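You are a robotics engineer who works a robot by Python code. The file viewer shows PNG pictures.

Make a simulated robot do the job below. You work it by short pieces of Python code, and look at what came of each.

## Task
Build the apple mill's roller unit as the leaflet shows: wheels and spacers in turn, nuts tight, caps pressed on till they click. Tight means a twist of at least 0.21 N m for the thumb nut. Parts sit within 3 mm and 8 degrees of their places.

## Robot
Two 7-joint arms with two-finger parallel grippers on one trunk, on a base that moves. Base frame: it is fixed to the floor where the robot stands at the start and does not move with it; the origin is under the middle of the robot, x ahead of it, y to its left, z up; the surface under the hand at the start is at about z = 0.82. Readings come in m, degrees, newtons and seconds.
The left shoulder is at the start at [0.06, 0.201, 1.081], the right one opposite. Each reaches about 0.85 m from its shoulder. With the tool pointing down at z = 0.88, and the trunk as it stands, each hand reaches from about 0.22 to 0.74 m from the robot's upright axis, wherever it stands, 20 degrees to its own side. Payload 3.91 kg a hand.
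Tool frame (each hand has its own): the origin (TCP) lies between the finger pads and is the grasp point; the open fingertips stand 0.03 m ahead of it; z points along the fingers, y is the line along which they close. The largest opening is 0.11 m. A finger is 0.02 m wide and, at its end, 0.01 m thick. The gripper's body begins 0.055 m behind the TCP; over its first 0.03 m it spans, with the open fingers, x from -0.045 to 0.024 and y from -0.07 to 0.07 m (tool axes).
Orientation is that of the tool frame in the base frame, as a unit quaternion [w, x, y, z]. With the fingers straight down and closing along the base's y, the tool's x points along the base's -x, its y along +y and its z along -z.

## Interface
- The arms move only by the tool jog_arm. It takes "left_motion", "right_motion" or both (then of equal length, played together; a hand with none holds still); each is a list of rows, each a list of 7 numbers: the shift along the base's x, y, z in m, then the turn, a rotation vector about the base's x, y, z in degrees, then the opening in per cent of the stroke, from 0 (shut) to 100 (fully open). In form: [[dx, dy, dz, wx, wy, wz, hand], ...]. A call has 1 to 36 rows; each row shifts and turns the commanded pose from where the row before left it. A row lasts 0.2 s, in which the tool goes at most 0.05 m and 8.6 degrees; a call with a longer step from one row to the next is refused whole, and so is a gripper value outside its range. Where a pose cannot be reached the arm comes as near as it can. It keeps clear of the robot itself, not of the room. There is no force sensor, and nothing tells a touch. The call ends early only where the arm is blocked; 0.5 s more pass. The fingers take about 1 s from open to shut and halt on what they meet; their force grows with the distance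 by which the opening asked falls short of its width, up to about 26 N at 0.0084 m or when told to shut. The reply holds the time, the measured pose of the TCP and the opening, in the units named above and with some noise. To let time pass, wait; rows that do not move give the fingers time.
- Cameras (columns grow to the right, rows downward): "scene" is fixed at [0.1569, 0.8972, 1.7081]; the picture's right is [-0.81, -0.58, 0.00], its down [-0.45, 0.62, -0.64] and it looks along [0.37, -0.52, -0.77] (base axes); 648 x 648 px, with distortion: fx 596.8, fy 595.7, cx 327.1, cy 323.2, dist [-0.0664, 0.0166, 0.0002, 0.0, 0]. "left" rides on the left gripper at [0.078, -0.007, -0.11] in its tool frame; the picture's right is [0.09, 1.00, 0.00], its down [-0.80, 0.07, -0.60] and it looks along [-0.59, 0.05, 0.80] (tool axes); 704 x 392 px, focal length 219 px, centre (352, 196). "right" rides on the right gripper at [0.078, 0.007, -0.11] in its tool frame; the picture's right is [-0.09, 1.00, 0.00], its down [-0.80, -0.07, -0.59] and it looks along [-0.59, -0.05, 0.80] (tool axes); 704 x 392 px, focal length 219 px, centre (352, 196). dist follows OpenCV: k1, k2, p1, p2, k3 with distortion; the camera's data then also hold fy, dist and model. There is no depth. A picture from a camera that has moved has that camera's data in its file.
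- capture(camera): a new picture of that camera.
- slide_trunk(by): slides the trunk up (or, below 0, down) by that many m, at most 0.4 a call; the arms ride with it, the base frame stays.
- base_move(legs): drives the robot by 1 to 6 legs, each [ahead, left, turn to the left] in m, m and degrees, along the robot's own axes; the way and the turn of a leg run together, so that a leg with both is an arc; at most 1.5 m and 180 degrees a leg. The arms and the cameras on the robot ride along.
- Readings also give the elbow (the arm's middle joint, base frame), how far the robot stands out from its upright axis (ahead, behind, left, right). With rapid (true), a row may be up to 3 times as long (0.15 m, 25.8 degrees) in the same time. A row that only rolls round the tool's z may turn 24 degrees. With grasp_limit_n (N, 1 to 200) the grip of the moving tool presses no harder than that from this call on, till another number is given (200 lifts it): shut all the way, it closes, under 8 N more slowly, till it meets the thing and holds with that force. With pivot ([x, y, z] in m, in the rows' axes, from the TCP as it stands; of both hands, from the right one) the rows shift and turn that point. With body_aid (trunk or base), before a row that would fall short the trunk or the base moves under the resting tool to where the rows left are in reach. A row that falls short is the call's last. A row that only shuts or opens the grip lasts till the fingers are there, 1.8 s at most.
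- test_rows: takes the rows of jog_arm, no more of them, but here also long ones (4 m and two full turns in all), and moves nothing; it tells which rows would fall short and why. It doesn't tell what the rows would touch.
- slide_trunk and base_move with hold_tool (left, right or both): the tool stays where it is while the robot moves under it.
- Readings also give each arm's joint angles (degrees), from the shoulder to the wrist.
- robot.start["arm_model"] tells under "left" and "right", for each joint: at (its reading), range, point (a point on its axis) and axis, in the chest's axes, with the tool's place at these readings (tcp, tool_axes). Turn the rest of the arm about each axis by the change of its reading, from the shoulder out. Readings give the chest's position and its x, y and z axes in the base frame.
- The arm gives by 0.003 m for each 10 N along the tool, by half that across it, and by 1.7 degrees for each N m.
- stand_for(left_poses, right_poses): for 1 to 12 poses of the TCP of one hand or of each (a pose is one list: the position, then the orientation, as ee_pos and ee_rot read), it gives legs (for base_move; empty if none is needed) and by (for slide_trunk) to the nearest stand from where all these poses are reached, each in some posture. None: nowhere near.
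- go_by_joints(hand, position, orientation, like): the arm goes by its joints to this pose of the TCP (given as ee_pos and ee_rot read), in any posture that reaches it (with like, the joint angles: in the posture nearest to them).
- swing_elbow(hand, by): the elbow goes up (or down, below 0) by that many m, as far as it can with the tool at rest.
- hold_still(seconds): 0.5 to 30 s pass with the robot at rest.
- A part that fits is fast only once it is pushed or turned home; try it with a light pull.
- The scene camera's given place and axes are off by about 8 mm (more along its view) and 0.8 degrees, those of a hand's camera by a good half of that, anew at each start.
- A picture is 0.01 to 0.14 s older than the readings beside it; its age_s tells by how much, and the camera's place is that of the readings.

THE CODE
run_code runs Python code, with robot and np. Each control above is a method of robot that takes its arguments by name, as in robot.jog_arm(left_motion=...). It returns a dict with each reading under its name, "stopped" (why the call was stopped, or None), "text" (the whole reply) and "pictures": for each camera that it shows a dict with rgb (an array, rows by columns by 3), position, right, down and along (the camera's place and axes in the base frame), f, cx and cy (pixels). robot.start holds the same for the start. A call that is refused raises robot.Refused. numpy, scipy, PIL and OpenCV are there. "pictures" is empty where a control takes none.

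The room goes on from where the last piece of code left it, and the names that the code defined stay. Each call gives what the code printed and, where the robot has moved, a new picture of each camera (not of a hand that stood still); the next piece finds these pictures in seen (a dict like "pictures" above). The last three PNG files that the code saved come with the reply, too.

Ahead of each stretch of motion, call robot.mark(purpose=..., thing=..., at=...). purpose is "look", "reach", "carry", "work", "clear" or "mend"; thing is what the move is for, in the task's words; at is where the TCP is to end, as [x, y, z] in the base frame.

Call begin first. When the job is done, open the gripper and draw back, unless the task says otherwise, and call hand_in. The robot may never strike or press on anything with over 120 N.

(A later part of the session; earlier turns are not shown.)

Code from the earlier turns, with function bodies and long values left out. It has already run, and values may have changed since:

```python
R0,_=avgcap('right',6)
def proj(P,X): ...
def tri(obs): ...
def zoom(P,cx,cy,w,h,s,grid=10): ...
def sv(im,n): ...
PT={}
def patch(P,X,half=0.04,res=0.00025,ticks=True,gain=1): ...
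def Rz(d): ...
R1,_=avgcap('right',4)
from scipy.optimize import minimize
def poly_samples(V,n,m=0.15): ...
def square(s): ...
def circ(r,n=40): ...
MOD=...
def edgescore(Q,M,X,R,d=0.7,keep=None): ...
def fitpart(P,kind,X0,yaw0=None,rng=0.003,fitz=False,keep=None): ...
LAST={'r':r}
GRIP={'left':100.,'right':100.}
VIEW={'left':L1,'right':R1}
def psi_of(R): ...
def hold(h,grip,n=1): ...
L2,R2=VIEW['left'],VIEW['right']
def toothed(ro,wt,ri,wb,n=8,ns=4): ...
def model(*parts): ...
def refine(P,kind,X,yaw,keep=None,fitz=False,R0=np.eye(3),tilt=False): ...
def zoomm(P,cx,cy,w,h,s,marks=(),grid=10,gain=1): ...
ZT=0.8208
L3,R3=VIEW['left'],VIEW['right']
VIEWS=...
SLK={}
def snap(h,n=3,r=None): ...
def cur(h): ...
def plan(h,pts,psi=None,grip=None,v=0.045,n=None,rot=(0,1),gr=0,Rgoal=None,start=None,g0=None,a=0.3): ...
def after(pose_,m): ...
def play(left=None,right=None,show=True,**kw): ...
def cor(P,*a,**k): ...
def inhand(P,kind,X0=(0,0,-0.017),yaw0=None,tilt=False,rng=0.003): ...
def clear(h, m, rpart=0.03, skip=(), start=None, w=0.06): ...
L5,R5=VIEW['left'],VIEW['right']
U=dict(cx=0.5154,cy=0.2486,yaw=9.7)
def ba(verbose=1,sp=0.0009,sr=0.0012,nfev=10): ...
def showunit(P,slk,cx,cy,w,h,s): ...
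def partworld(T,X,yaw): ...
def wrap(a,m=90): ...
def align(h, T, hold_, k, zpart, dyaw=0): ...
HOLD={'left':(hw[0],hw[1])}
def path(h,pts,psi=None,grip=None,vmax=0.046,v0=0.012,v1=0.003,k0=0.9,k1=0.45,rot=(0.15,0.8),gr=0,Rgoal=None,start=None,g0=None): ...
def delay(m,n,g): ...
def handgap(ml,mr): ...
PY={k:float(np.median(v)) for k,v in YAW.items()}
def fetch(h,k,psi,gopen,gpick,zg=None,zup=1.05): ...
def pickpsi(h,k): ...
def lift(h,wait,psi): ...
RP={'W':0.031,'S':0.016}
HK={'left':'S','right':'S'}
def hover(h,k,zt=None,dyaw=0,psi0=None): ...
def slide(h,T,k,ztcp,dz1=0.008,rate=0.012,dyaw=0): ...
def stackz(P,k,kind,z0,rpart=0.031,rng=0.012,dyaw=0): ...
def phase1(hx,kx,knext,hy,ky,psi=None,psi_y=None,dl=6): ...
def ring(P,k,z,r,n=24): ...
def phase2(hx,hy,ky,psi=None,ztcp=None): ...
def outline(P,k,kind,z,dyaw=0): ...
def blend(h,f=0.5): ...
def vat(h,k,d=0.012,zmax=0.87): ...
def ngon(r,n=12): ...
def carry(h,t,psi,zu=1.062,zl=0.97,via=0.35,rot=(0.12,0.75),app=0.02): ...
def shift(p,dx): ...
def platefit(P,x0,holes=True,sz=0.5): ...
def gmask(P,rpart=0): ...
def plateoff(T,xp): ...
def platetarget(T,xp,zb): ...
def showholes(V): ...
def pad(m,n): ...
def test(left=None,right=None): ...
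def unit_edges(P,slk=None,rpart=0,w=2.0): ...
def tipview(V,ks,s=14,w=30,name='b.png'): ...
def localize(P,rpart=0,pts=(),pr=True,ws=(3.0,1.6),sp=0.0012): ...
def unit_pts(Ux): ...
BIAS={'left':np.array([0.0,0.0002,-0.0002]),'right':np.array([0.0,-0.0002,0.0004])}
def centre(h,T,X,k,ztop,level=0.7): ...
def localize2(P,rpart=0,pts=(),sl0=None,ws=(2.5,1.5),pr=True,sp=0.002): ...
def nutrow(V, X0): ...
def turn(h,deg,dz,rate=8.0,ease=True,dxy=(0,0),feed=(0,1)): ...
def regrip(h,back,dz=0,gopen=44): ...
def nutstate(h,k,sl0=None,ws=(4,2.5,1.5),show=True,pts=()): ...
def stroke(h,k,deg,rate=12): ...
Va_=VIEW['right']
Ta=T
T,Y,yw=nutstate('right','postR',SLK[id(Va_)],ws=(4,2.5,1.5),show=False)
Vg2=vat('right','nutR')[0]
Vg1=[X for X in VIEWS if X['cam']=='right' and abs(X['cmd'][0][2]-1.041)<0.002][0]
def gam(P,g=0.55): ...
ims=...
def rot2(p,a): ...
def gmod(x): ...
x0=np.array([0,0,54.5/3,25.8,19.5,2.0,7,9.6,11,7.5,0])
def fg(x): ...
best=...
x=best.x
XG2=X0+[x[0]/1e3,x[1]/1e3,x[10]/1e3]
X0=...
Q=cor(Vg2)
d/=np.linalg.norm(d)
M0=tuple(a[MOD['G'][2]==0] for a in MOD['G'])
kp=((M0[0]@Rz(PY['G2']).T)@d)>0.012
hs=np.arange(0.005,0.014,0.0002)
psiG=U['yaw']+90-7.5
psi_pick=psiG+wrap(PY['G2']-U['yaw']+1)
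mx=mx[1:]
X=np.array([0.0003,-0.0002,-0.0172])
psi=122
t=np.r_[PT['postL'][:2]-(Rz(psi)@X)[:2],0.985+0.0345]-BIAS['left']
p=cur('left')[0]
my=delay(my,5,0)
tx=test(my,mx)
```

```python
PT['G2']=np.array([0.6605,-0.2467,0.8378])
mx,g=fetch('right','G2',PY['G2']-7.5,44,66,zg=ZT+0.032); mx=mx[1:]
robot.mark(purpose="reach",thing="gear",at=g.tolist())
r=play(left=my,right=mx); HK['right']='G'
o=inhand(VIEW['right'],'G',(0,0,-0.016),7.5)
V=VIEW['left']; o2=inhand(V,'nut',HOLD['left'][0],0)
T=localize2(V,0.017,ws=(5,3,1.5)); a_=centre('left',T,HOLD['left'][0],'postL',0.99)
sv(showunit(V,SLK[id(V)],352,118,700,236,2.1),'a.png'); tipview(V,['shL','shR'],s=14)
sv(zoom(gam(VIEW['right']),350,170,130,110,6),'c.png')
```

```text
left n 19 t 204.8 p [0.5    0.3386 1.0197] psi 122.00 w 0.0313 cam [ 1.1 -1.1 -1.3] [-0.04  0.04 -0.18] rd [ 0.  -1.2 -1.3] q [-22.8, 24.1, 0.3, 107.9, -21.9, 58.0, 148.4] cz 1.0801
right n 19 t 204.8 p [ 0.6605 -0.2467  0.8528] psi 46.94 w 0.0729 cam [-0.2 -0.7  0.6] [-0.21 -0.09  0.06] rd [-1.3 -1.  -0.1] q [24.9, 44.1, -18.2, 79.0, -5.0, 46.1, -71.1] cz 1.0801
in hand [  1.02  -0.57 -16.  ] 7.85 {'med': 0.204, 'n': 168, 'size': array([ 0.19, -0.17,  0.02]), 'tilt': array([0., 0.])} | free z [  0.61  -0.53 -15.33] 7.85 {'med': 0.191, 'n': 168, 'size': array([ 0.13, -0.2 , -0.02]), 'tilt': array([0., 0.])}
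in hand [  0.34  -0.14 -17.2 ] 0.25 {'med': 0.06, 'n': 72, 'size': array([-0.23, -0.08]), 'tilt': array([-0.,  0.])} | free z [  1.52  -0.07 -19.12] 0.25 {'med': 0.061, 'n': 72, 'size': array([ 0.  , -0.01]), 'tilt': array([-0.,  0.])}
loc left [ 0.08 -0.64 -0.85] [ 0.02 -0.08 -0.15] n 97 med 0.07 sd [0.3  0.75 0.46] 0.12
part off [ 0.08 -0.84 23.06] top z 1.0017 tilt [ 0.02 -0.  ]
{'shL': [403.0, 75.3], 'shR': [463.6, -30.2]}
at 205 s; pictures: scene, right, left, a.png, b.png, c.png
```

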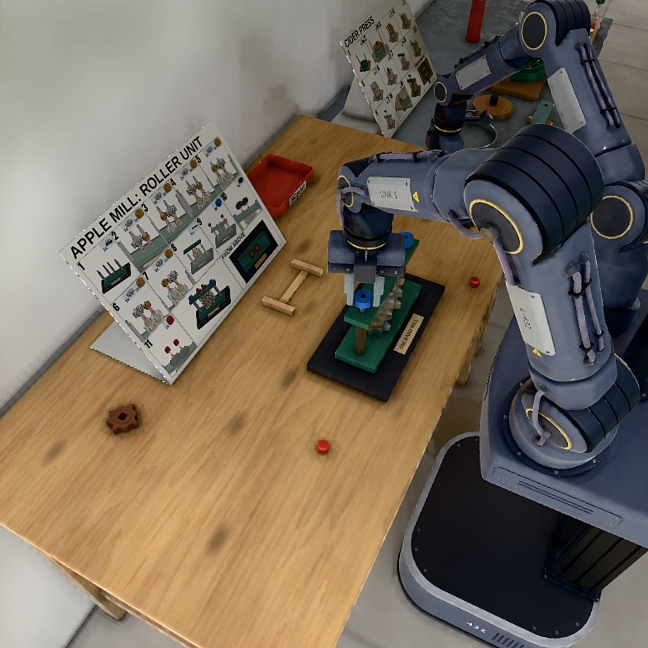

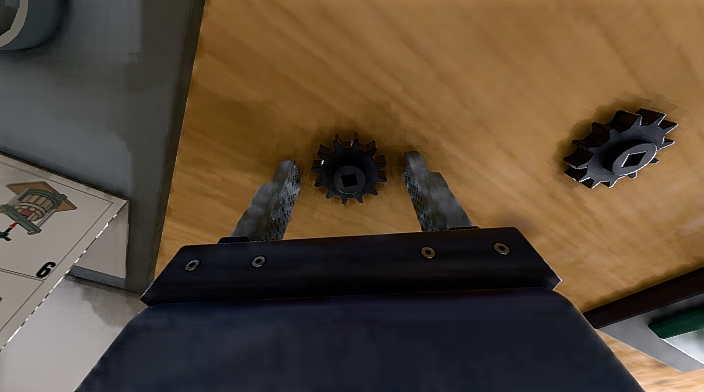

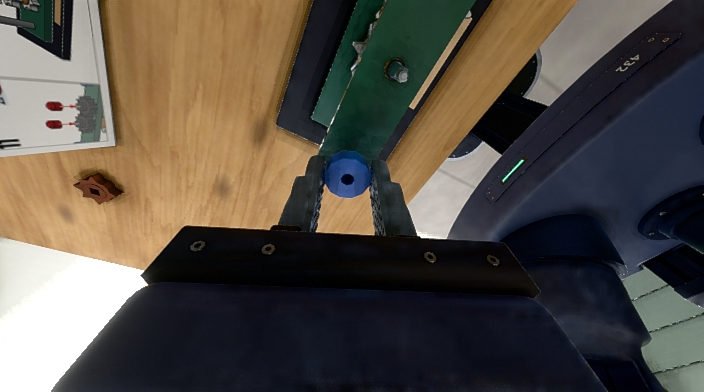

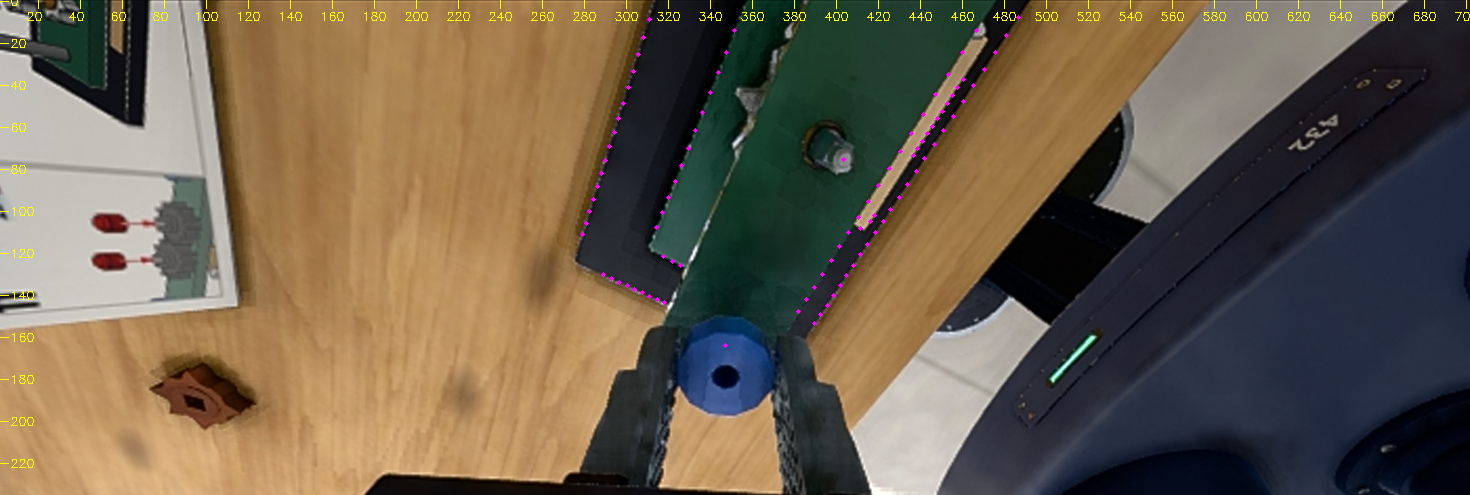

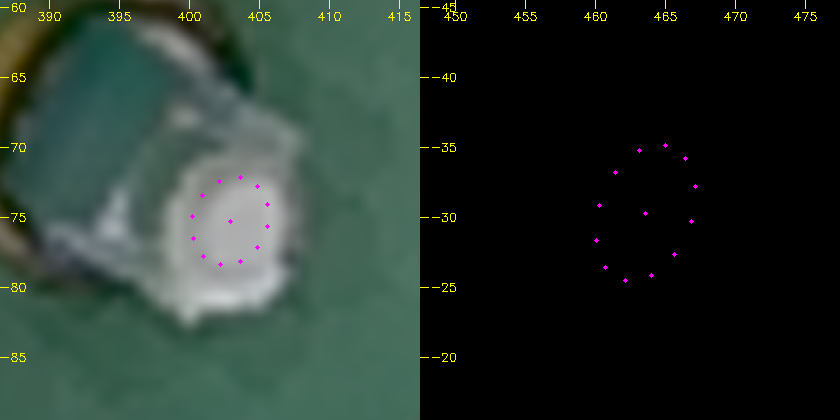

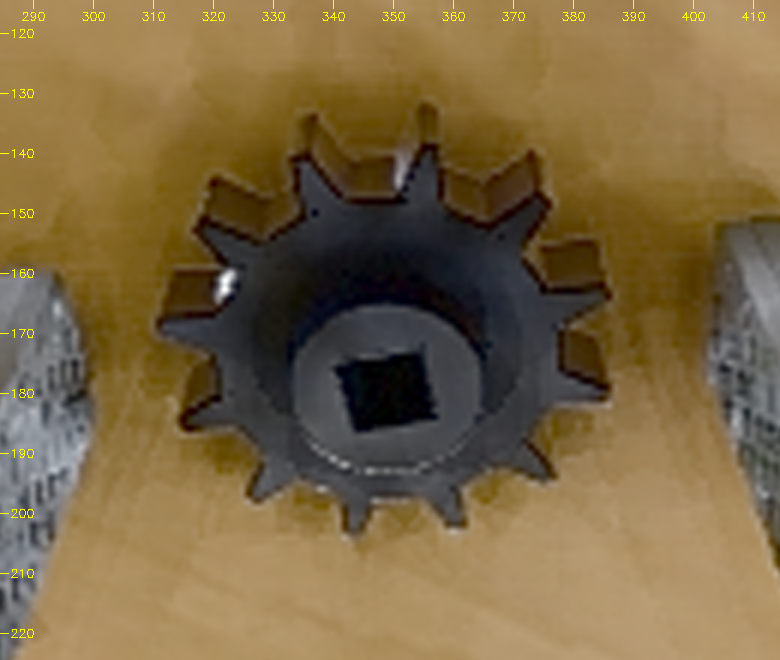

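```python
HOLD['left']=(np.array([0.0008,-0.0001,-0.018]),0)
T=localize2(V,0.017,sl0=SLK[id(V)],ws=(2,1.5),pts=[(PT['shL'],np.array([403.4,75.2]),0.25)]); T=blend('left',0.75)
pg,Rg=centre('left',T,HOLD['left'][0],'postL',0.9872); p=cur('left')[0]; print(pg-p)
m1=plan('left',[np.r_[pg[:2],p[2]-0.003]],Rgoal=Rg,n=1); m2=path('left',[pg],start=after(cur('left'),m1),vmax=0.003,v0=0.002,v1=0.0015)
my=delay(np.vstack([m1,m2]),1,0)
HOLD['right']=(np.array([0.0007,0,-0.0155]),7.85)
mx=lift('right',[0.58,-0.02,1.04],psiG)
print(test(my,mx),handgap(my,mx))
robot.mark(purpose="carry",thing="thumb nut",at=pg.tolist())
play(left=my,right=mx,grasp_limit_n=14)
T,Y,yw=nutstate('left','postL',SLK[id(V)],ws=(4,2.5,1.5),show=False); tipview(VIEW['left'],['shL'],s=14); o2=inhand(VIEW['left'],'nut',HOLD['left'][0],0)
o=inhand(VIEW['right'],'G',HOLD['right'][0],7.5)
```

```text
loc left [ 0.18 -0.45 -0.87] [-0.03 -0.05 -0.14] n 97 med 0.09 sd [0.19 0.14 0.41] 0.12
part off [-0.22 -0.13 22.41] top z 1.0010 tilt [-0.01 -0.05]
[ 0.0002  0.0001 -0.0138]
every row is in reach [0.61 0.6  0.59 0.56 0.53 0.5  0.47 0.45 0.42 0.39 0.37]
left n 11 t 208.9 p [0.5002 0.3387 1.0059] psi 122.00 w 0.0313 cam [-0.2 -0.8 -0.8] [-0.05 -0.06 -0.21] rd [ 0.4 -0.2 -0.9] q [-22.5, 25.2, -0.2, 109.0, -22.5, 55.6, 148.8] cz 1.0801
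right n 11 t 208.9 p [ 0.58 -0.02  1.04] psi 92.03 w 0.0498 cam [-0.2  1.6  2.8] [-0.08 -0.04 -0.01] rd [-0.   1.   2.4] q [-5.9, 14.5, -7.4, 103.8, -20.7, 62.9, -74.0] cz 1.0801
loc left [ 2.21  0.41 -0.6 ] [ 0.01  0.83 -0.16] n 73 med 0.1 sd [0.38 0.79 0.51] 0.16
nut in hand [  0.8   -0.17 -18.07] yaw -0.1 0.082
nut top on the stud axis 0.9864 side off [1.56 1.14] | psi true 121.84 cmd 122.00 nut yaw 121.8
{'shL': [413.2, 80.0]}
in hand [  0.75  -0.17 -18.  ] -0.09 {'med': 0.082, 'n': 71, 'size': array([-0.18, -0.12]), 'tilt': array([-0.,  0.])} | free z [  1.71  -0.11 -19.56] -0.09 {'med': 0.083, 'n': 71, 'size': array([ 0.01, -0.04]), 'tilt': array([-0.,  0.])}
in hand [ -0.12   0.04 -15.5 ] 7.8 {'med': 0.244, 'n': 160, 'size': array([-0.04, -0.29,  0.18]), 'tilt': array([-0., -0.])} | free z [ -0.95   0.15 -14.16] 7.84 {'med': 0.233, 'n': 163, 'size': array([-0.11, -0.35,  0.04]), 'tilt': array([-0., -0.])}
at 209 s; pictures: scene, right, left, b.png
```

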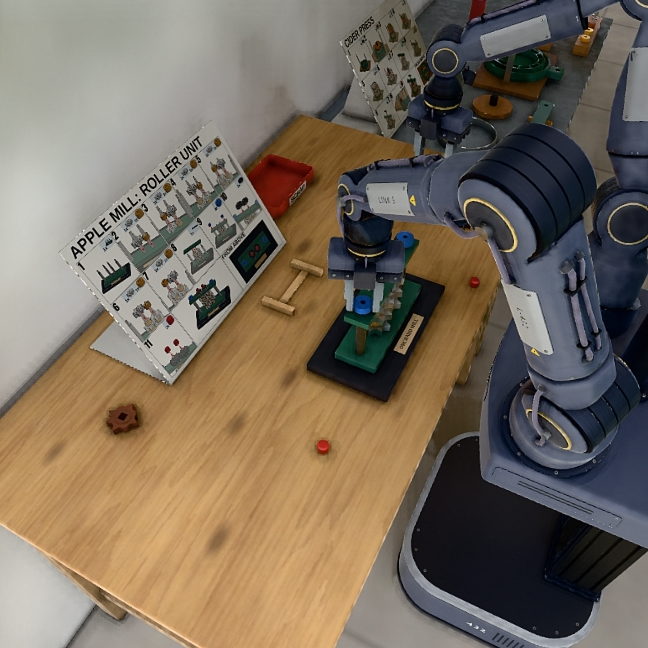

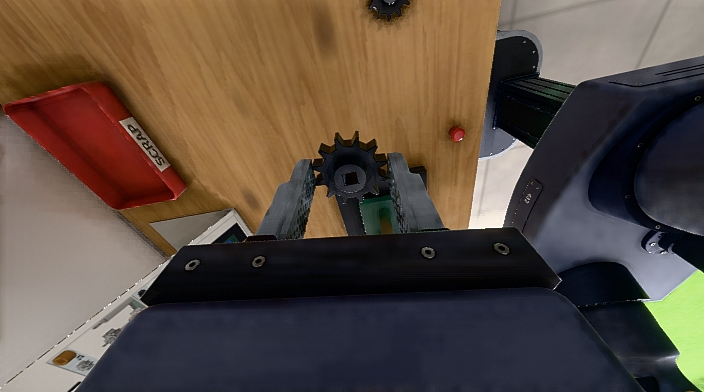

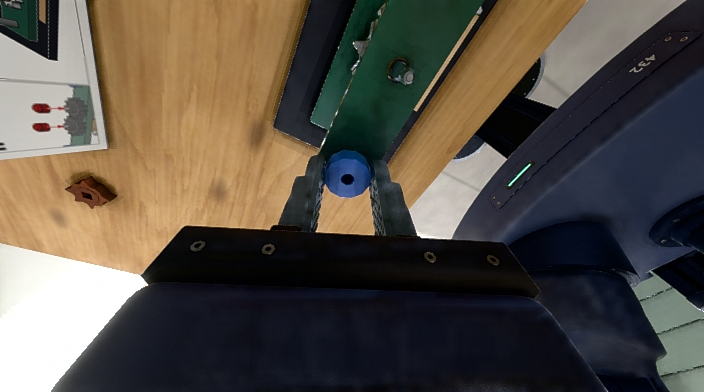

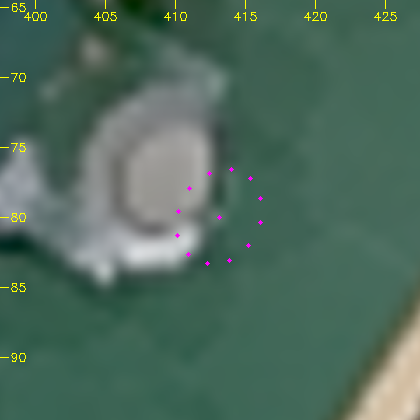

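```python
V=VIEW['left']; T,Y,yw=nutstate('left','postL',np.array([0.0002,-0.0004,-0.0005,0,0,0]),ws=(2,1.5),show=False,pts=[(PT['shL'],np.array([409.3,77.2]),0.2)])
Sx=snap('scene',3); sv(zoomm(Sx,362,305,50,50,14,np.vstack([ring(Sx,'postL',0.9885,0.0158)])),'a.png')
```

```text
loc left [-0.21  0.16  0.2 ] [-0.07  0.03 -0.2 ] n 82 med 0.09 sd [0.21 0.14 0.4 ] 0.14
nut in hand [  0.8   -0.17 -18.07] yaw -0.1 0.082
nut top on the stud axis 0.9889 side off [0.01 0.01] | psi true 121.80 cmd 122.00 nut yaw 121.7
at 209 s; pictures: a.png
```

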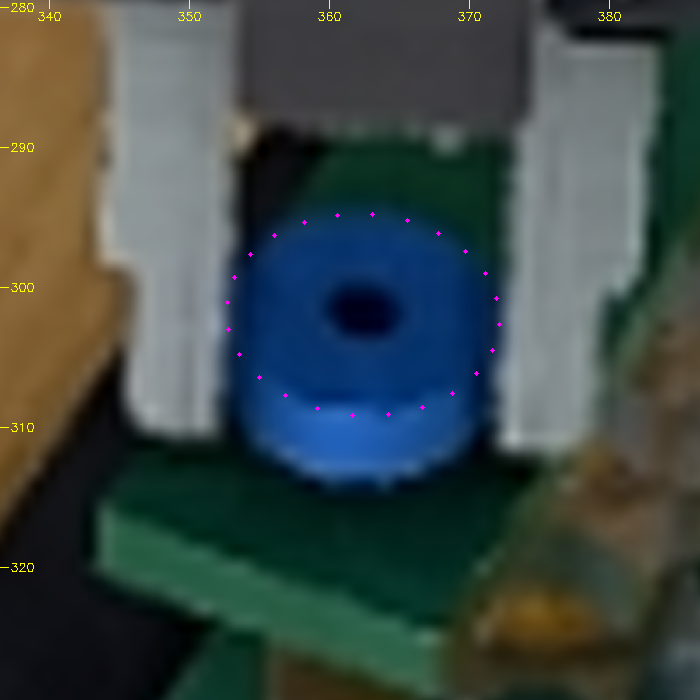

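```python
robot.mark(purpose="work",thing="thumb nut",at=(cur('left')[0]-[0,0,0.002]).tolist())
m=np.vstack([[[0,0,-0.001,0,0,0,0],[0,0,-0.001,0,0,0,0]],turn('left',292.5,0,rate=16)]); tx=test(left=m); print(tx); assert 'every row' in tx
r=play(left=m,grasp_limit_n=20); T,Y,yw=nutstate('left','postL',np.r_[0,0,0.001,0,0,0],ws=(5,3,1.5),show=False)
def regrip(h,back,d=(0,0,0),gopen=44):
    g=GRIP[h]; GRIP[h]=gopen; m=turn(h,-back,0,rate=23); GRIP[h]=g
    z=[np.array([np.r_[d,0,0,0,gopen]])] if np.any(d) else []
    return np.vstack([hold(h,gopen),m]+z+[hold(h,0)])
d=np.r_[PT['postL'][:2]-cur('left')[0][:2],-0.0008]; print(d)
r=play(left=regrip('left',292.5,d)); HOLD['left']=(np.array([0.0001,0,-0.016]),0)
T,Y,yw=nutstate('left','postL',np.zeros(6),ws=(2,1.5),show=False); tipview(VIEW['left'],['shL'],s=14)
```

```text
every row is in reach
left n 22 t 213.6 p [0.5002 0.3387 1.0039] psi -170.50 w 0.0307 cam [0.1 1.  1.3] [-0.04 -0.04 -0.03] rd [ 0.4 -0.2  0.1] q [20.3, 38.4, 57.6, 109.0, -51.5, 72.3, -119.0] cz 1.08
loc left [-0.14 -0.2   0.93] [ 0.06 -0.02 -0.11] n 119 med 0.1 sd [0.38 0.41 0.37] 0.07
nut in hand [  0.8   -0.12 -18.18] yaw -1.9 0.155
nut top on the stud axis 0.9881 side off [ 0.1  -0.44] | psi true -170.61 cmd -170.50 nut yaw -172.5
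[-0.0002  0.0004 -0.0008]
left n 18 t 218.7 p [0.5    0.3391 1.0031] psi 122.00 w 0.029 cam [1.  1.6 0.6] [0.14 0.09 0.11] rd [ 0.1 -0.1 -1.1] q [-22.2, 25.7, -0.1, 109.0, -22.7, 55.3, 149.2] cz 1.0819
loc left [-0.67  0.14 -0.66] [0.08 0.08 0.06] n 79 med 0.07 sd [0.29 0.79 0.48] 0.14
nut in hand [  0.1   -0.11 -15.55] yaw 6.6 0.108
nut top on the stud axis 0.9879 side off [-0.3  -0.21] | psi true 122.06 cmd 122.00 nut yaw 128.6
{'shL': [411.0, 76.8]}
at 219 s; pictures: scene, left, b.png
```

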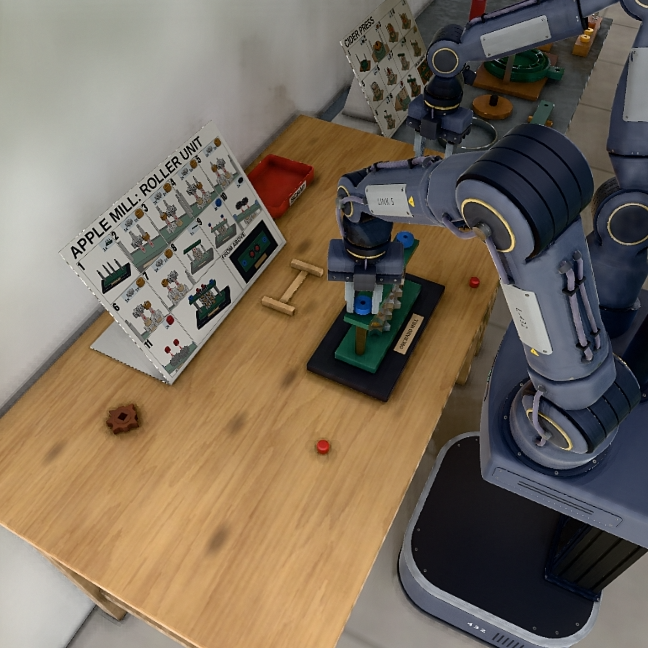

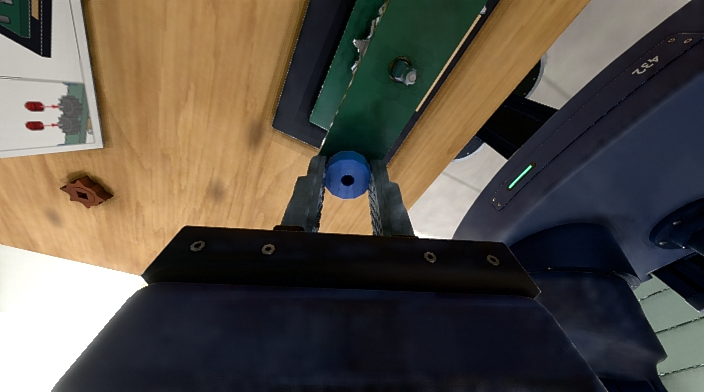

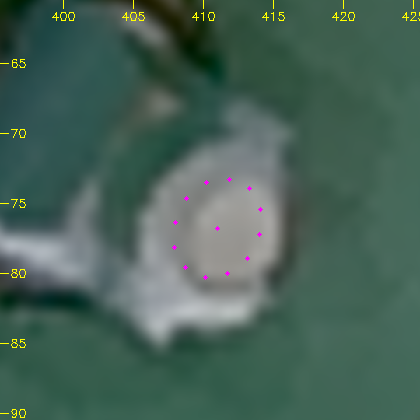

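```python
for i in range(2):
    robot.mark(purpose="work",thing="thumb nut",at=(cur('left')[0]-[0,0,0.0012]).tolist())
    m=turn('left',315,0,rate=16); tx=test(left=m); assert 'every row' in tx,tx
    r=play(left=m); print(r['left_elbow']); T,Y,yw=nutstate('left','postL',np.r_[0,0,0.0,0,0,0],ws=(4,2.5,1.5),show=False)
    if r['stopped'] or r['left_width']>0.0298: break
    r=play(left=regrip('left',315,(0,0,-0.0012))); T,Y,yw=nutstate('left','postL',np.zeros(6),ws=(2,1.5),show=False)
```

```text
left n 22 t 223.4 p [0.5    0.3391 1.0031] psi 167.00 w 0.029 cam [-1.6  1.1 -0.6] [-0.06  0.13 -0.14] rd [ 0.3 -0.4 -2.3] q [22.8, 41.2, 61.6, 109.3, -54.3, 74.6, -139.4] cz 1.082
[0.3182, 0.5833, 1.2898]
loc left [-0.7  -0.94 -1.38] [ 0.16  0.11 -0.11] n 87 med 0.07 sd [0.43 0.56 0.33] 0.12
nut in hand [  0.1   -0.13 -15.51] yaw 7.9 0.133
nut top on the stud axis 0.9873 side off [-0.15 -0.86] | psi true 166.88 cmd 167.00 nut yaw 174.8
left n 19 t 229.0 p [0.5    0.3391 1.0019] psi 122.00 w 0.029 cam [ 0.1  0.2 -0.1] [0.2  0.17 0.05] rd [-0.2  0.7  0.1] q [-22.8, 25.8, -1.0, 109.2, -22.5, 55.0, 148.9] cz 1.0823
loc left [ 0.39  1.07 -0.81] [0.15 0.55 0.06] n 75 med 0.12 sd [0.36 0.89 0.5 ] 0.15
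nut in hand [  0.1   -0.12 -16.34] yaw -7.1 0.106
nut top on the stud axis 0.9861 side off [0.78 0.57] | psi true 122.06 cmd 122.00 nut yaw 115.0
left n 22 t 233.8 p [0.5    0.3391 1.0019] psi 167.00 w 0.029 cam [-0.8  0.6 -2.1] [0.04 0.36 0.16] rd [-0.4 -1.3 -1. ] q [22.8, 41.6, 61.7, 109.4, -54.7, 74.6, -138.7] cz 1.081
[0.3211, 0.5829, 1.2874]
loc left [-0.86 -0.81 -1.21] [0.24 0.28 0.15] n 87 med 0.06 sd [0.48 0.59 0.38] 0.13
nut in hand [  0.1   -0.11 -16.26] yaw -8.7 0.108
nut top on the stud axis 0.9859 side off [-0.13 -0.76] | psi true 167.15 cmd 167.00 nut yaw 158.5
left n 19 t 239.2 p [0.5    0.3391 1.0007] psi 122.00 w 0.029 cam [-0.8 -0.  -0.8] [0.3  0.17 0.22] rd [-0.1 -1.  -0.9] q [-23.0, 26.0, -1.2, 109.2, -22.5, 54.8, 149.2] cz 1.0808
loc left [-0.53  0.33 -0.46] [0.13 0.08 0.14] n 76 med 0.09 sd [0.31 0.83 0.48] 0.15
nut in hand [  0.1   -0.14 -14.98] yaw 7.1 0.099
nut top on the stud axis 0.9864 side off [-0.08 -0.06] | psi true 122.14 cmd 122.00 nut yaw 129.2
at 239 s; pictures: scene
```

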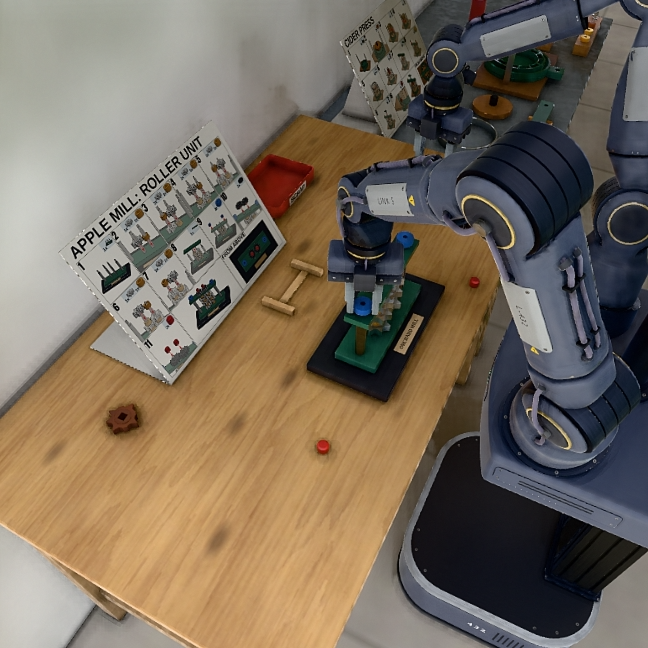

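```python
robot.mark(purpose="work",thing="thumb nut",at=(cur('left')[0]-[0,0,0.0012]).tolist())
r=play(left=turn('left',315,0,rate=16)); T,Y,yw=nutstate('left','postL',np.zeros(6),ws=(4,2.5,1.5),show=False)
assert r['left_width']<0.0298
r=play(left=regrip('left',315,(0,0,-0.0008)),grasp_limit_n=13); T,Y,yw=nutstate('left','postL',np.zeros(6),ws=(2,1.5),show=False)
tot=1237.5
for deg in (130,50,45,45,45):
    s_,lag,w_=stroke('left','postL',deg); tot+=deg; print('total',tot)
    if s_>4 or s_<-4.5 or lag>0.4 or w_>0.0298: break
```

```text
left n 22 t 244.1 p [0.5    0.3391 1.0007] psi 167.00 w 0.029 cam [ 0.8 -0.4 -0.7] [0.21 0.04 0.14] rd [-0.1 -0.4 -2. ] q [22.4, 41.3, 61.0, 109.5, -54.6, 74.2, -138.9] cz 1.0806
loc left [-0.1  -0.91 -1.09] [0.29 0.06 0.05] n 87 med 0.06 sd [0.41 0.6  0.37] 0.11
nut in hand [  0.1   -0.16 -15.06] yaw 7.2 0.15
nut top on the stud axis 0.9847 side off [-0.12 -0.66] | psi true 167.05 cmd 167.00 nut yaw 174.2
left n 19 t 249.9 p [0.5    0.3391 0.9999] psi 122.00 w 0.0291 cam [ 0.2 -1.  -0.6] [ 0.12 -0.12  0.44] rd [ 0.1 -0.7 -0.8] q [-22.3, 25.9, -0.2, 109.4, -23.0, 54.6, 149.9] cz 1.0807
loc left [-0.3  -0.06 -0.25] [ 0.1  -0.11  0.37] n 75 med 0.09 sd [0.32 0.8  0.49] 0.17
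nut in hand [  0.1   -0.2  -14.86] yaw -8.6 0.107
nut top on the stud axis 0.9852 side off [-0.04 -0.03] | psi true 122.37 cmd 122.00 nut yaw 113.8
nut in hand [  0.1   -0.2  -14.86] yaw -8.6 0.107
left n 13 t 252.8 p [0.5    0.3391 0.9999] psi -8.00 w 0.029 cam [0.1 0.2 0.3] [-0.09  0.22  0.35] rd [-0.3 -0.3 -1.2] q [-2.1, 28.1, 24.9, 109.2, -34.6, 59.6, 29.9] cz 1.0807
loc left [-0.71 -0.37 -0.02] [ 0.08 -0.02  0.29] n 168 med 0.1 sd [0.54 0.33 0.4 ] 0.07
nut in hand [  0.1   -0.24 -15.11] yaw -8.0 0.102
nut top on the stud axis 0.9838 side off [-0.05 -0.64] | psi true -7.71 cmd -8.00 nut yaw -15.7
>>> slip 0.6 wrist lag (vision, cam, reading) [0.29 0.35 0.32] w 0.029
total 1367.5
nut in hand [  0.1   -0.24 -15.11] yaw -8.0 0.102
left n 6 t 254.3 p [0.5    0.3391 0.9999] psi -58.00 w 0.029 cam [ 0.2  0.7 -1. ] [-0.27  0.14  0.26] rd [-0.2 -0.  -1.4] q [6.1, 30.4, 35.7, 109.3, -40.0, 62.4, -15.8] cz 1.0809
loc left [ 0.   -0.39 -0.55] [-0.01  0.01  0.18] n 123 med 0.06 sd [0.59 0.59 0.53] 0.09
nut in hand [  0.1   -0.26 -14.82] yaw -8.2 0.114
nut top on the stud axis 0.9852 side off [-0.4  -0.29] | psi true -57.82 cmd -58.00 nut yaw -66.0
>>> slip -0.2 wrist lag (vision, cam, reading) [0.18 0.26 0.26] w 0.029
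total 1417.5
nut in hand [  0.1   -0.26 -14.82] yaw -8.2 0.114
left n 5 t 255.7 p [0.5    0.3391 0.9999] psi -103.00 w 0.0297 cam [ 0.8  1.  -0.3] [-0.    0.15  0.93] rd [-0.3  0.5 -1.4] q [12.4, 33.3, 44.7, 109.2, -44.9, 66.0, -56.0] cz 1.0805
loc left [ 0.19  0.03 -1.49] [0.09 0.07 0.86] n 56 med 0.07 sd [0.55 1.97 0.5 ] 0.13
nut in hand [  0.1   -0.11 -13.58] yaw -4.1 0.112
nut top on the stud axis 0.9849 side off [ 0.03 -0.01] | psi true -102.14 cmd -103.00 nut yaw -106.2
>>> slip 4.1 wrist lag (vision, cam, reading) [0.86 0.93 0.82] w 0.0297
total 1462.5
at 256 s; pictures: scene, left
```

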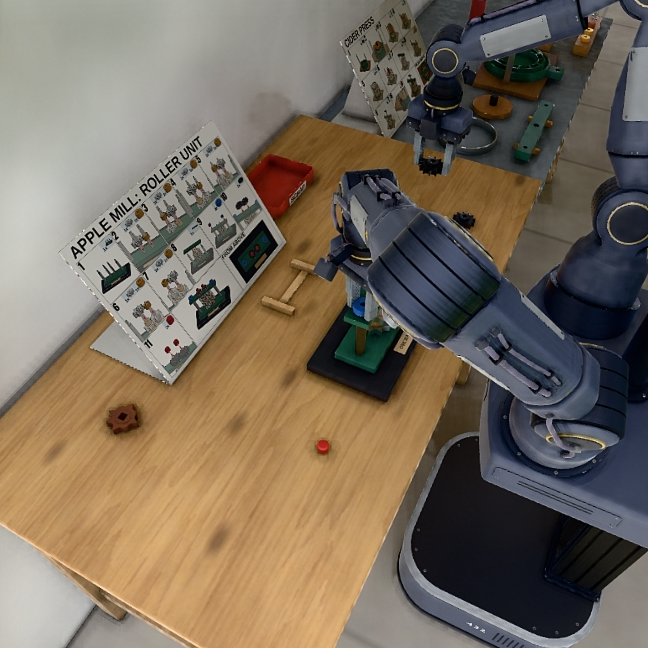

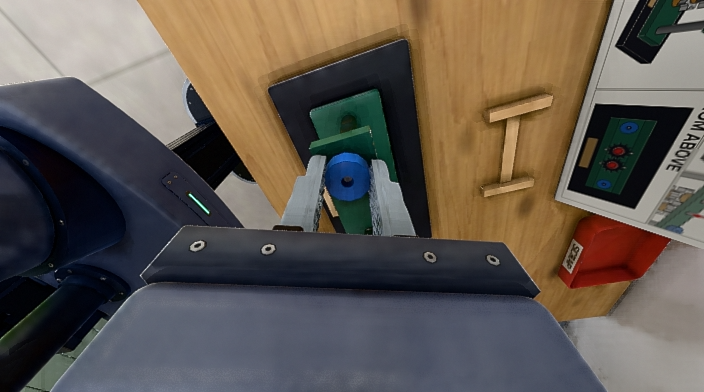

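```python
Va_=VIEW['left']; ya=psi_of(cor(Va_,slk=SLK[id(Va_)])['tool'][1]); qa=LAST['r']['left_joint angles']
robot.mark(purpose="clear",thing="thumb nut",at=cur('left')[0].tolist())
r=play(left=hold('left',44)); T,Y,yw=nutstate('left','postL',SLK[id(Va_)],ws=(4,2.5,1.5),show=False)
print('spring-back %.2f deg = %.2f N m'%(ya-psi_of(T[1]),(ya-psi_of(T[1]))/1.7),qa,r['left_joint angles'])
# the caps, from close pictures taken earlier
Vc=vat('left','S1')[0]; Vd=R3
sv(np.hstack([patch(Vc,PT['capL'],0.025,0.0001),patch(Vd,PT['capR'],0.03,0.00012),patch(R2,PT['capR'],0.025,0.0001)]),'a.png')
```

```text
left n 1 t 256.4 p [0.5    0.3391 0.9999] psi -103.00 w 0.0486 cam [-0.9 -0.8 -0.7] [0.01 0.23 0.38] rd [-0.9 -1.4  1.2] q [12.2, 33.3, 44.8, 109.2, -44.9, 66.1, -56.3] cz 1.0805
loc left [-0.88 -0.14 -0.73] [0.14 0.05 0.24] n 62 med 0.11 sd [0.52 1.99 0.49] 0.13
nut in hand [  0.1    0.32 -16.79] yaw -3.5 0.083
nut top on the stud axis 0.9830 side off [-0.56  0.09] | psi true -102.76 cmd -103.00 nut yaw -106.2
spring-back 0.62 deg = 0.37 N m [12.4, 33.3, 44.7, 109.2, -44.9, 66.0, -56.0] [12.2, 33.3, 44.8, 109.2, -44.9, 66.1, -56.3]
at 256 s; pictures: scene, left, a.png
```

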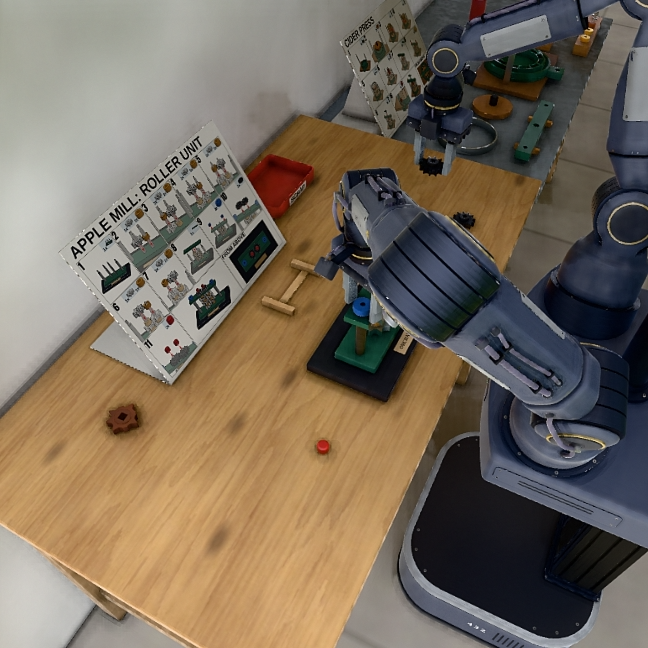

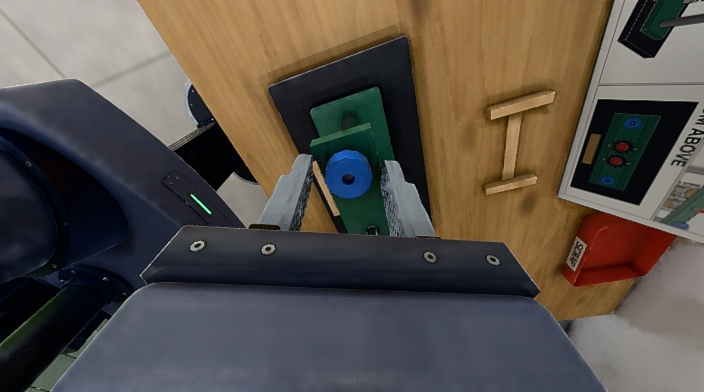

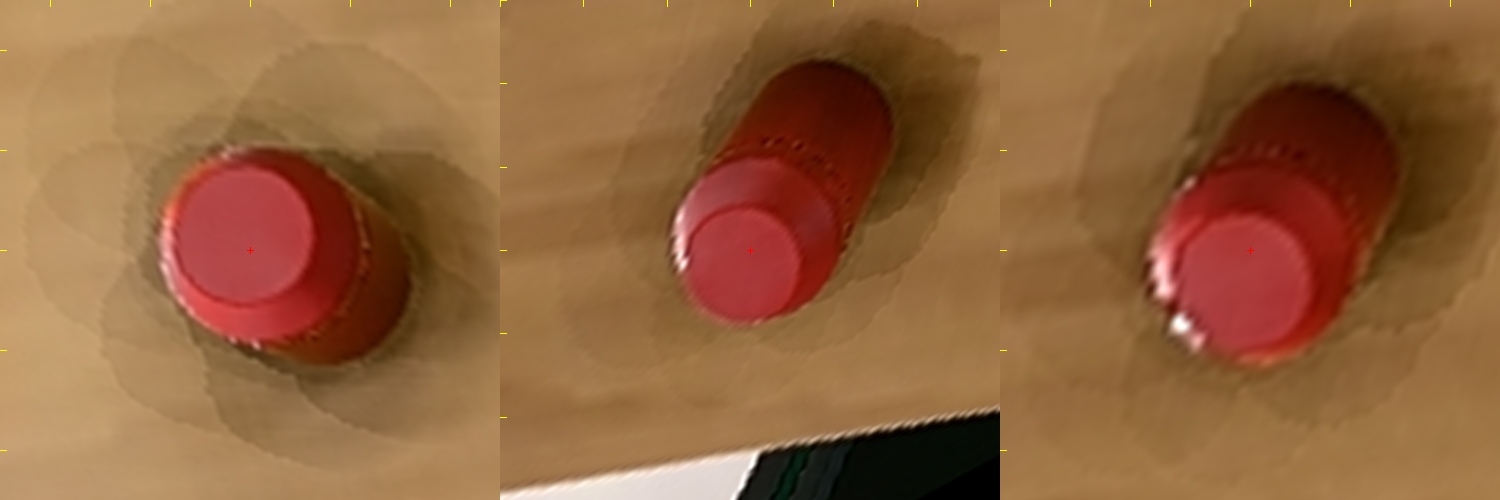

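```python
MOD['G']=gmod([26.0,19.0,2.35,5.8,9.65,10.4,7.5])
MOD['top']=model((circ(0.0068,32),0))
def captop(P,k):
    X,_,sc=fitpart(P,'top',PT[k].copy(),0,0.004); X,_,inf=refine(P,'top',X,0); return proj(cor(P),X)[0],inf
Lw=[X for X in VIEWS if X['cam']=='left' and np.linalg.norm(X['cmd'][0][:2]-[0.495,0.475])<0.015]
for k,Ps in (('capL',[Vc,Lw[0],Lw[-1],R1]),('capR',[R3,R2,R0,R5])):
    ob=[(cor(P),captop(P,k)[0]) for P in Ps]; X,e=tri(ob); print(k,X,np.round(np.array(e).ravel(),1)); PT[k]=X
o=inhand(VIEW['right'],'G',HOLD['right'][0],7.5)
Vpk=vat('right','G2')[0]; o=inhand(Vpk,'G',(0.0005,0,-0.0145),7.5)
```

```text
capL [0.4486 0.5191 0.8356] [-0.1 -0.1  0.2 -0.  -0.6 -0.4 -0.1  0.7]
capR [0.4229 0.0332 0.8374] [ 2.5  0.3 -1.7  0.6  0.5 -0.3 -0.7 -1.1]
in hand [ -0.17   0.06 -15.5 ] 7.82 {'med': 0.24, 'n': 163, 'size': array([ 0.09, -0.22,  0.28]), 'tilt': array([-0., -0.])} | free z [ -1.99   0.25 -12.49] 7.9 {'med': 0.238, 'n': 161, 'size': array([-0.08, -0.34,  0.04]), 'tilt': array([-0., -0.])}
in hand [  0.08  -0.48 -14.5 ] 7.85 {'med': 0.189, 'n': 168, 'size': array([ 0.19, -0.16,  0.04]), 'tilt': array([-0.,  0.])} | free z [ -0.46  -0.42 -13.64] 7.85 {'med': 0.195, 'n': 168, 'size': array([ 0.15, -0.18, -0.02]), 'tilt': array([0., 0.])}
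at 256 s; pictures: none, as the robot has not moved
```

```python
S=snap('scene',4)
sv(gam(S,0.8)['rgb'],'a.png')
uv=proj(cor(S),[PT['mid']])[0]; print(uv)
sv(zoom(gam(S,0.7),uv[0],uv[1]+25,160,160,6),'b.png')
sv(np.vstack([gam(VIEW['right'],0.7)['rgb'],gam(VIEW['left'],0.7)['rgb']]),'c.png')
print(cur('left')[0],psi_of(cur('left')[1]),cur('right')[0],psi_of(cur('right')[1]))
```

```text
[384.9764 264.4514]
[0.5    0.3391 0.9999] -102.99997556628117 [ 0.58 -0.02  1.04] 92.03169119170369
at 256 s; pictures: a.png, b.png, c.png
```

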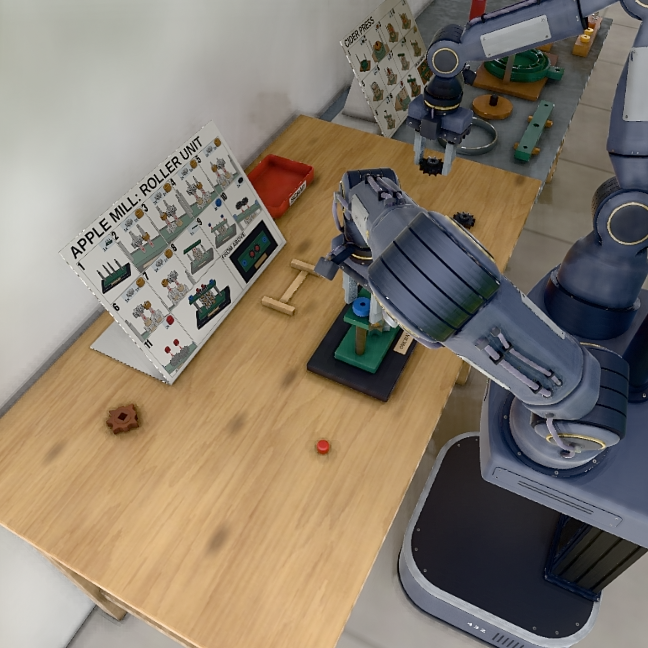

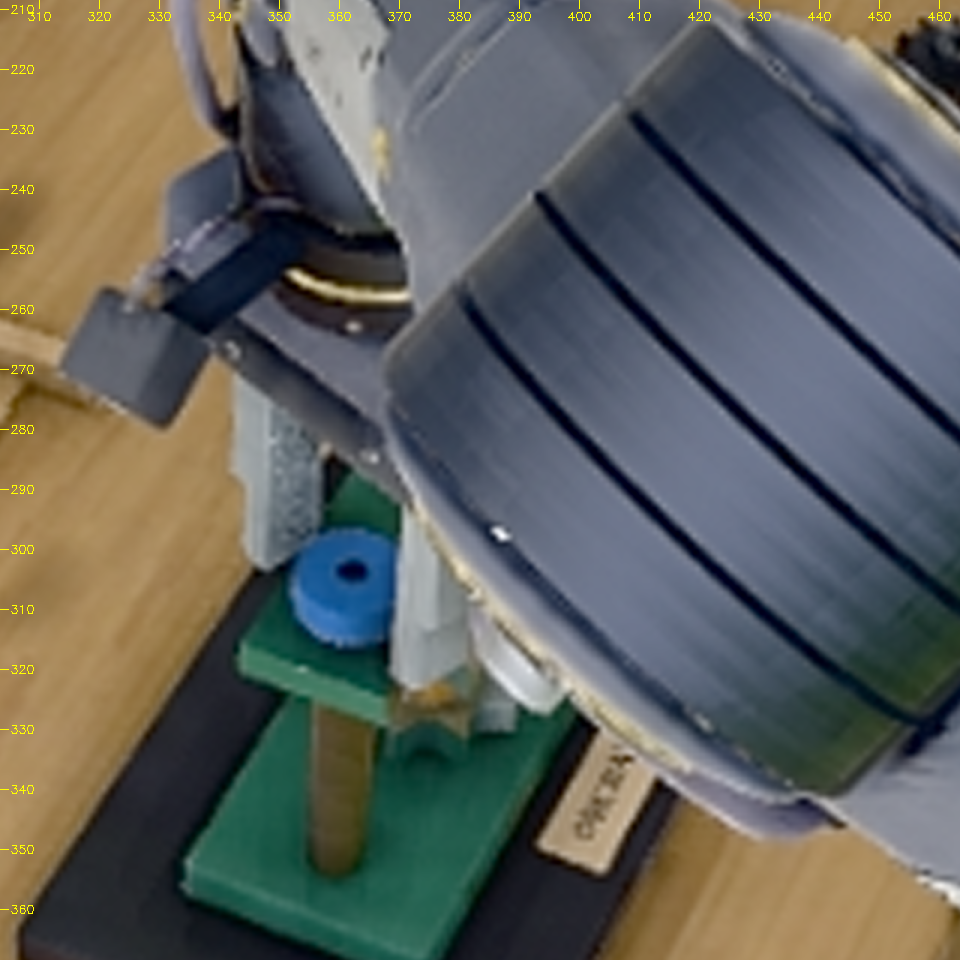

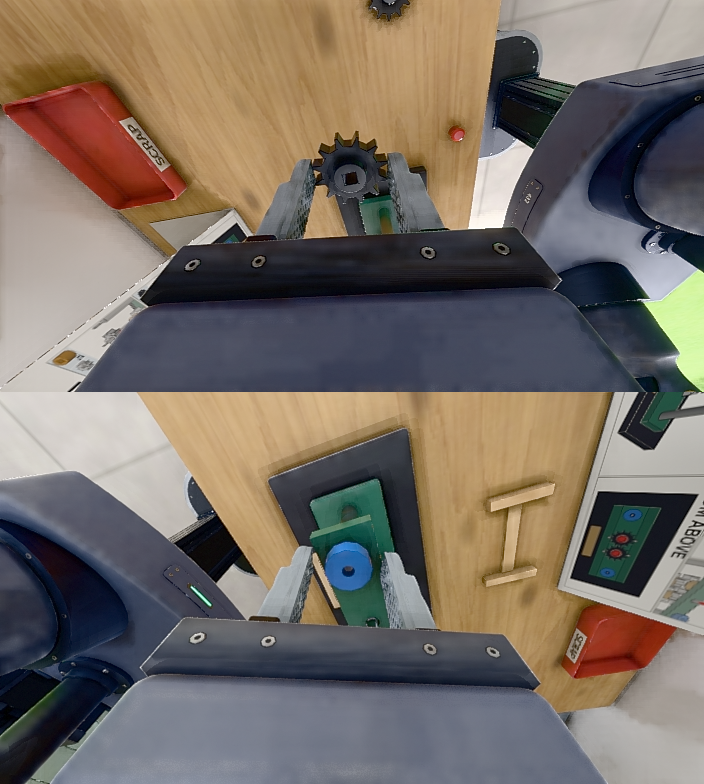

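```python
S=snap('scene',12)
sv(zoom(gam(S,0.9),190,270,230,230,4.5,grid=0),'a.png')
HOLD['right']=(np.array([-0.0008,0,-0.0144]),7.83)
mx,gL=fetch('left','capL',-60,44,38,zg=ZT+0.033); mx=mx[1:]
mr,t=hover('right','shL',zt=0.987+0.0325+0.008,psi0=92)
print(len(mx),len(mr),t, psi_of(after(cur('right'),mr)[1]))
print(np.round(mx,4)); print(np.round(mr,4))
for d in (0,2,3,4):
    print(d,handgap(mx,delay(mr,d,0)))
print(clear('right',mr,0.028,skip=('shL',),w=0.05))
print(clear('left',mx,0,w=0.048))
test(mx,delay(mr,3,0))
```

```text
13 13 [0.5114 0.2719 1.0271] 91.70168516053981
[[-0.0001  0.0002  0.0174  0.     -0.      0.     44.    ]
 [-0.0028  0.0099  0.0347  0.     -0.      0.     44.    ]
 [-0.0112  0.0391  0.0085  0.     -0.      0.     44.    ]
 [-0.0117  0.0408 -0.0044  0.0004 -0.0075  5.7155 38.    ]
 [-0.01    0.0348 -0.0101  0.0005 -0.0097  7.4212 38.    ]
 [-0.0075  0.0261 -0.0185  0.0005 -0.0097  7.4214 38.    ]
 [-0.0046  0.016  -0.0279  0.0005 -0.0097  7.4214 38.    ]
 [-0.0023  0.0079 -0.0349  0.0005 -0.0097  7.4214 38.    ]
 [-0.0011  0.0037 -0.0421  0.0004 -0.0085  6.5261 38.    ]
 [-0.0003  0.001  -0.033   0.0001 -0.0014  1.073  38.    ]
 [-0.0001  0.0002 -0.0189  0.     -0.      0.     38.    ]
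 [-0.      0.     -0.0108  0.     -0.      0.     38.    ]
 [-0.      0.     -0.0062  0.     -0.      0.     38.    ]]
[[-0.0043  0.0183  0.0032 -0.     -0.     -0.      0.    ]
 [-0.0092  0.0391  0.0066 -0.003  -0.0025 -0.0278  0.    ]
 [-0.0102  0.0436  0.007  -0.008  -0.0068 -0.0753  0.    ]
 [-0.0102  0.0436  0.0065 -0.0096 -0.0081 -0.0902  0.    ]
 [-0.0103  0.0437  0.0057 -0.0089 -0.0075 -0.0835  0.    ]
 [-0.0101  0.0432  0.004  -0.0057 -0.0048 -0.0533  0.    ]
 [-0.0077  0.0329  0.0001 -0.     -0.     -0.      0.    ]
 [-0.0052  0.022  -0.005  -0.     -0.     -0.      0.    ]
 [-0.0013  0.0057 -0.0136 -0.     -0.     -0.      0.    ]
 [-0.      0.     -0.011  -0.     -0.     -0.      0.    ]
 [ 0.      0.     -0.0076 -0.     -0.     -0.      0.    ]
 [ 0.      0.     -0.0052 -0.     -0.     -0.      0.    ]
 [ 0.      0.     -0.0036 -0.     -0.     -0.      0.    ]]
0 [0.35 0.32 0.32 0.31 0.3  0.29 0.27 0.26 0.25 0.25 0.25 0.25 0.25]
2 [0.37 0.38 0.4  0.4  0.39 0.38 0.35 0.31 0.28 0.26 0.25 0.25 0.25 0.25 0.25]
3 [0.37 0.38 0.42 0.44 0.44 0.42 0.39 0.36 0.32 0.28 0.26 0.25 0.25 0.25 0.25 0.25]
4 [0.37 0.38 0.42 0.46 0.48 0.47 0.44 0.4  0.36 0.32 0.28 0.26 0.25 0.25 0.25 0.25 0.25]
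[132.  96.  62.  50.  47.  43.  45.  40.  28.  19.  13.  11.  10.]
[ 17.  25.  47.  64.  91. 120. 142. 133. 127. 127. 127. 128. 128.]
at 256 s; pictures: scene, a.png
```

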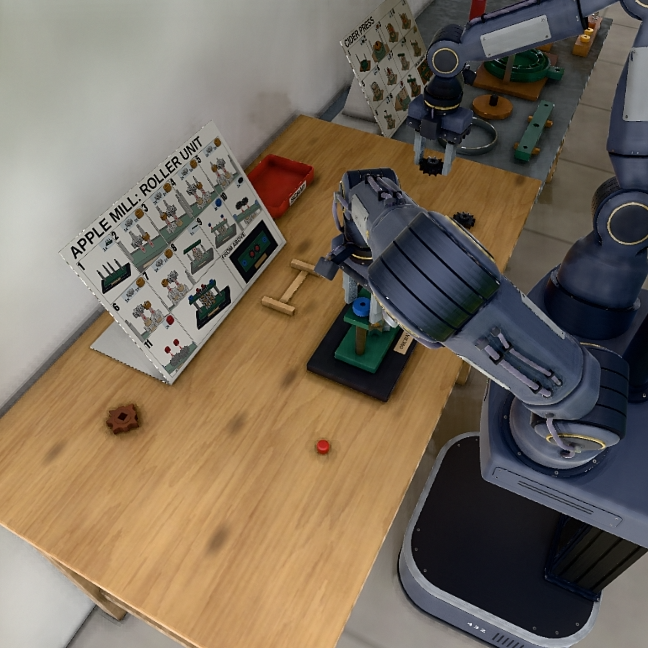

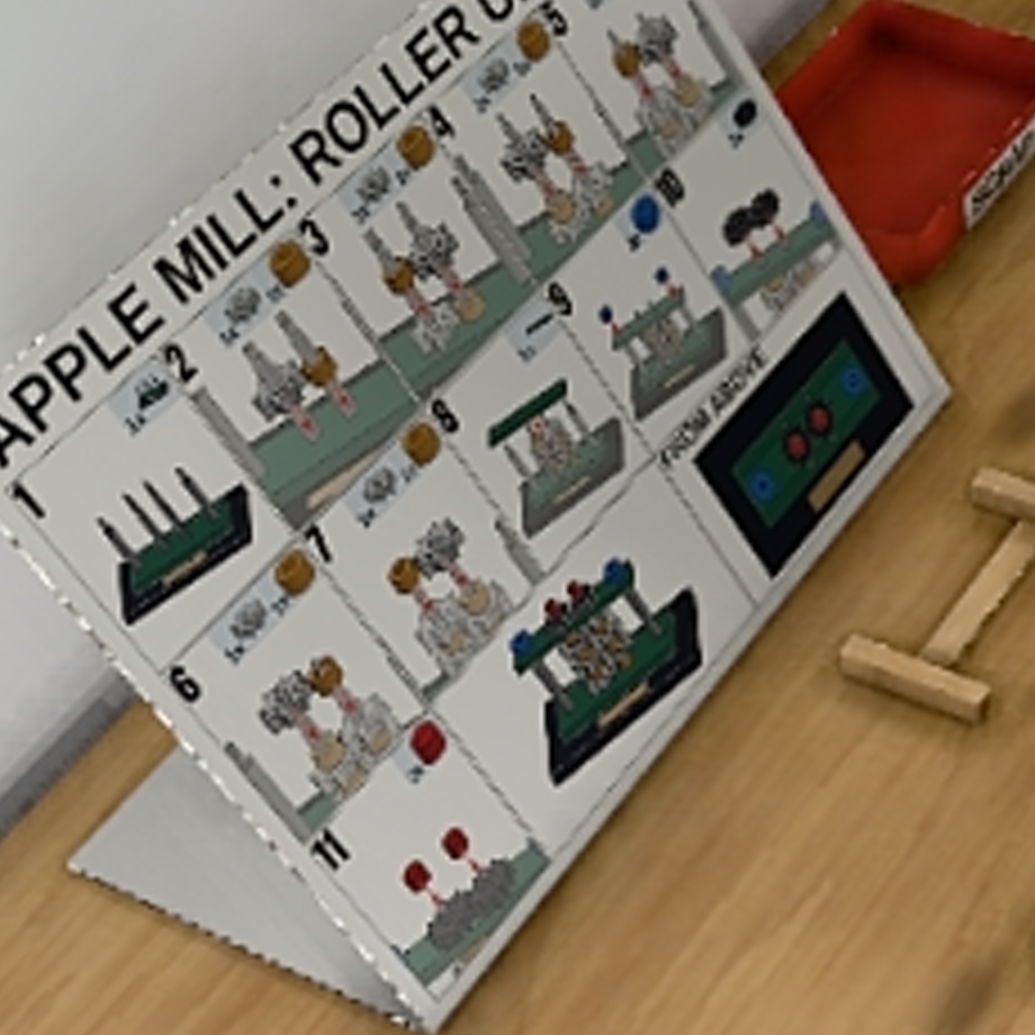

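```python
mr,t=hover('right','shL',zt=1.022,psi0=92)
robot.mark(purpose='carry',thing='gear to the left shaft (left hand on to a cap)',at=t.tolist())
r=play(left=mx,right=delay(mr,2,0))
V=VIEW['right']; VL=VIEW['left']
sv(zoom(gam(V,0.6),352,150,220,190,5,grid=20),'a.png')
sv(zoom(gam(VL,0.8),352,170,160,140,6,grid=20),'b.png')
```

```text
left n 15 t 260.5 p [0.4486 0.519  0.8538] psi -60.00 w 0.0418 cam [-0.3 -1.2 -0.1] [-0.35 -0.13  0.46] rd [ 1.5 -0.5 -0.6] q [33.6, 35.2, 22.7, 118.7, -58.7, 38.4, -33.9] cz 1.0807
right n 15 t 260.5 p [0.5114 0.2719 1.0216] psi 91.70 w 0.0498 cam [-0.6  1.5  2.4] [-0.15 -0.05  0.27] rd [-1.9 -0.4  1.5] q [-37.0, 37.1, 2.1, 95.4, -19.3, 62.0, -32.3] cz 1.0807
at 261 s; pictures: scene, right, left, a.png, b.png
```

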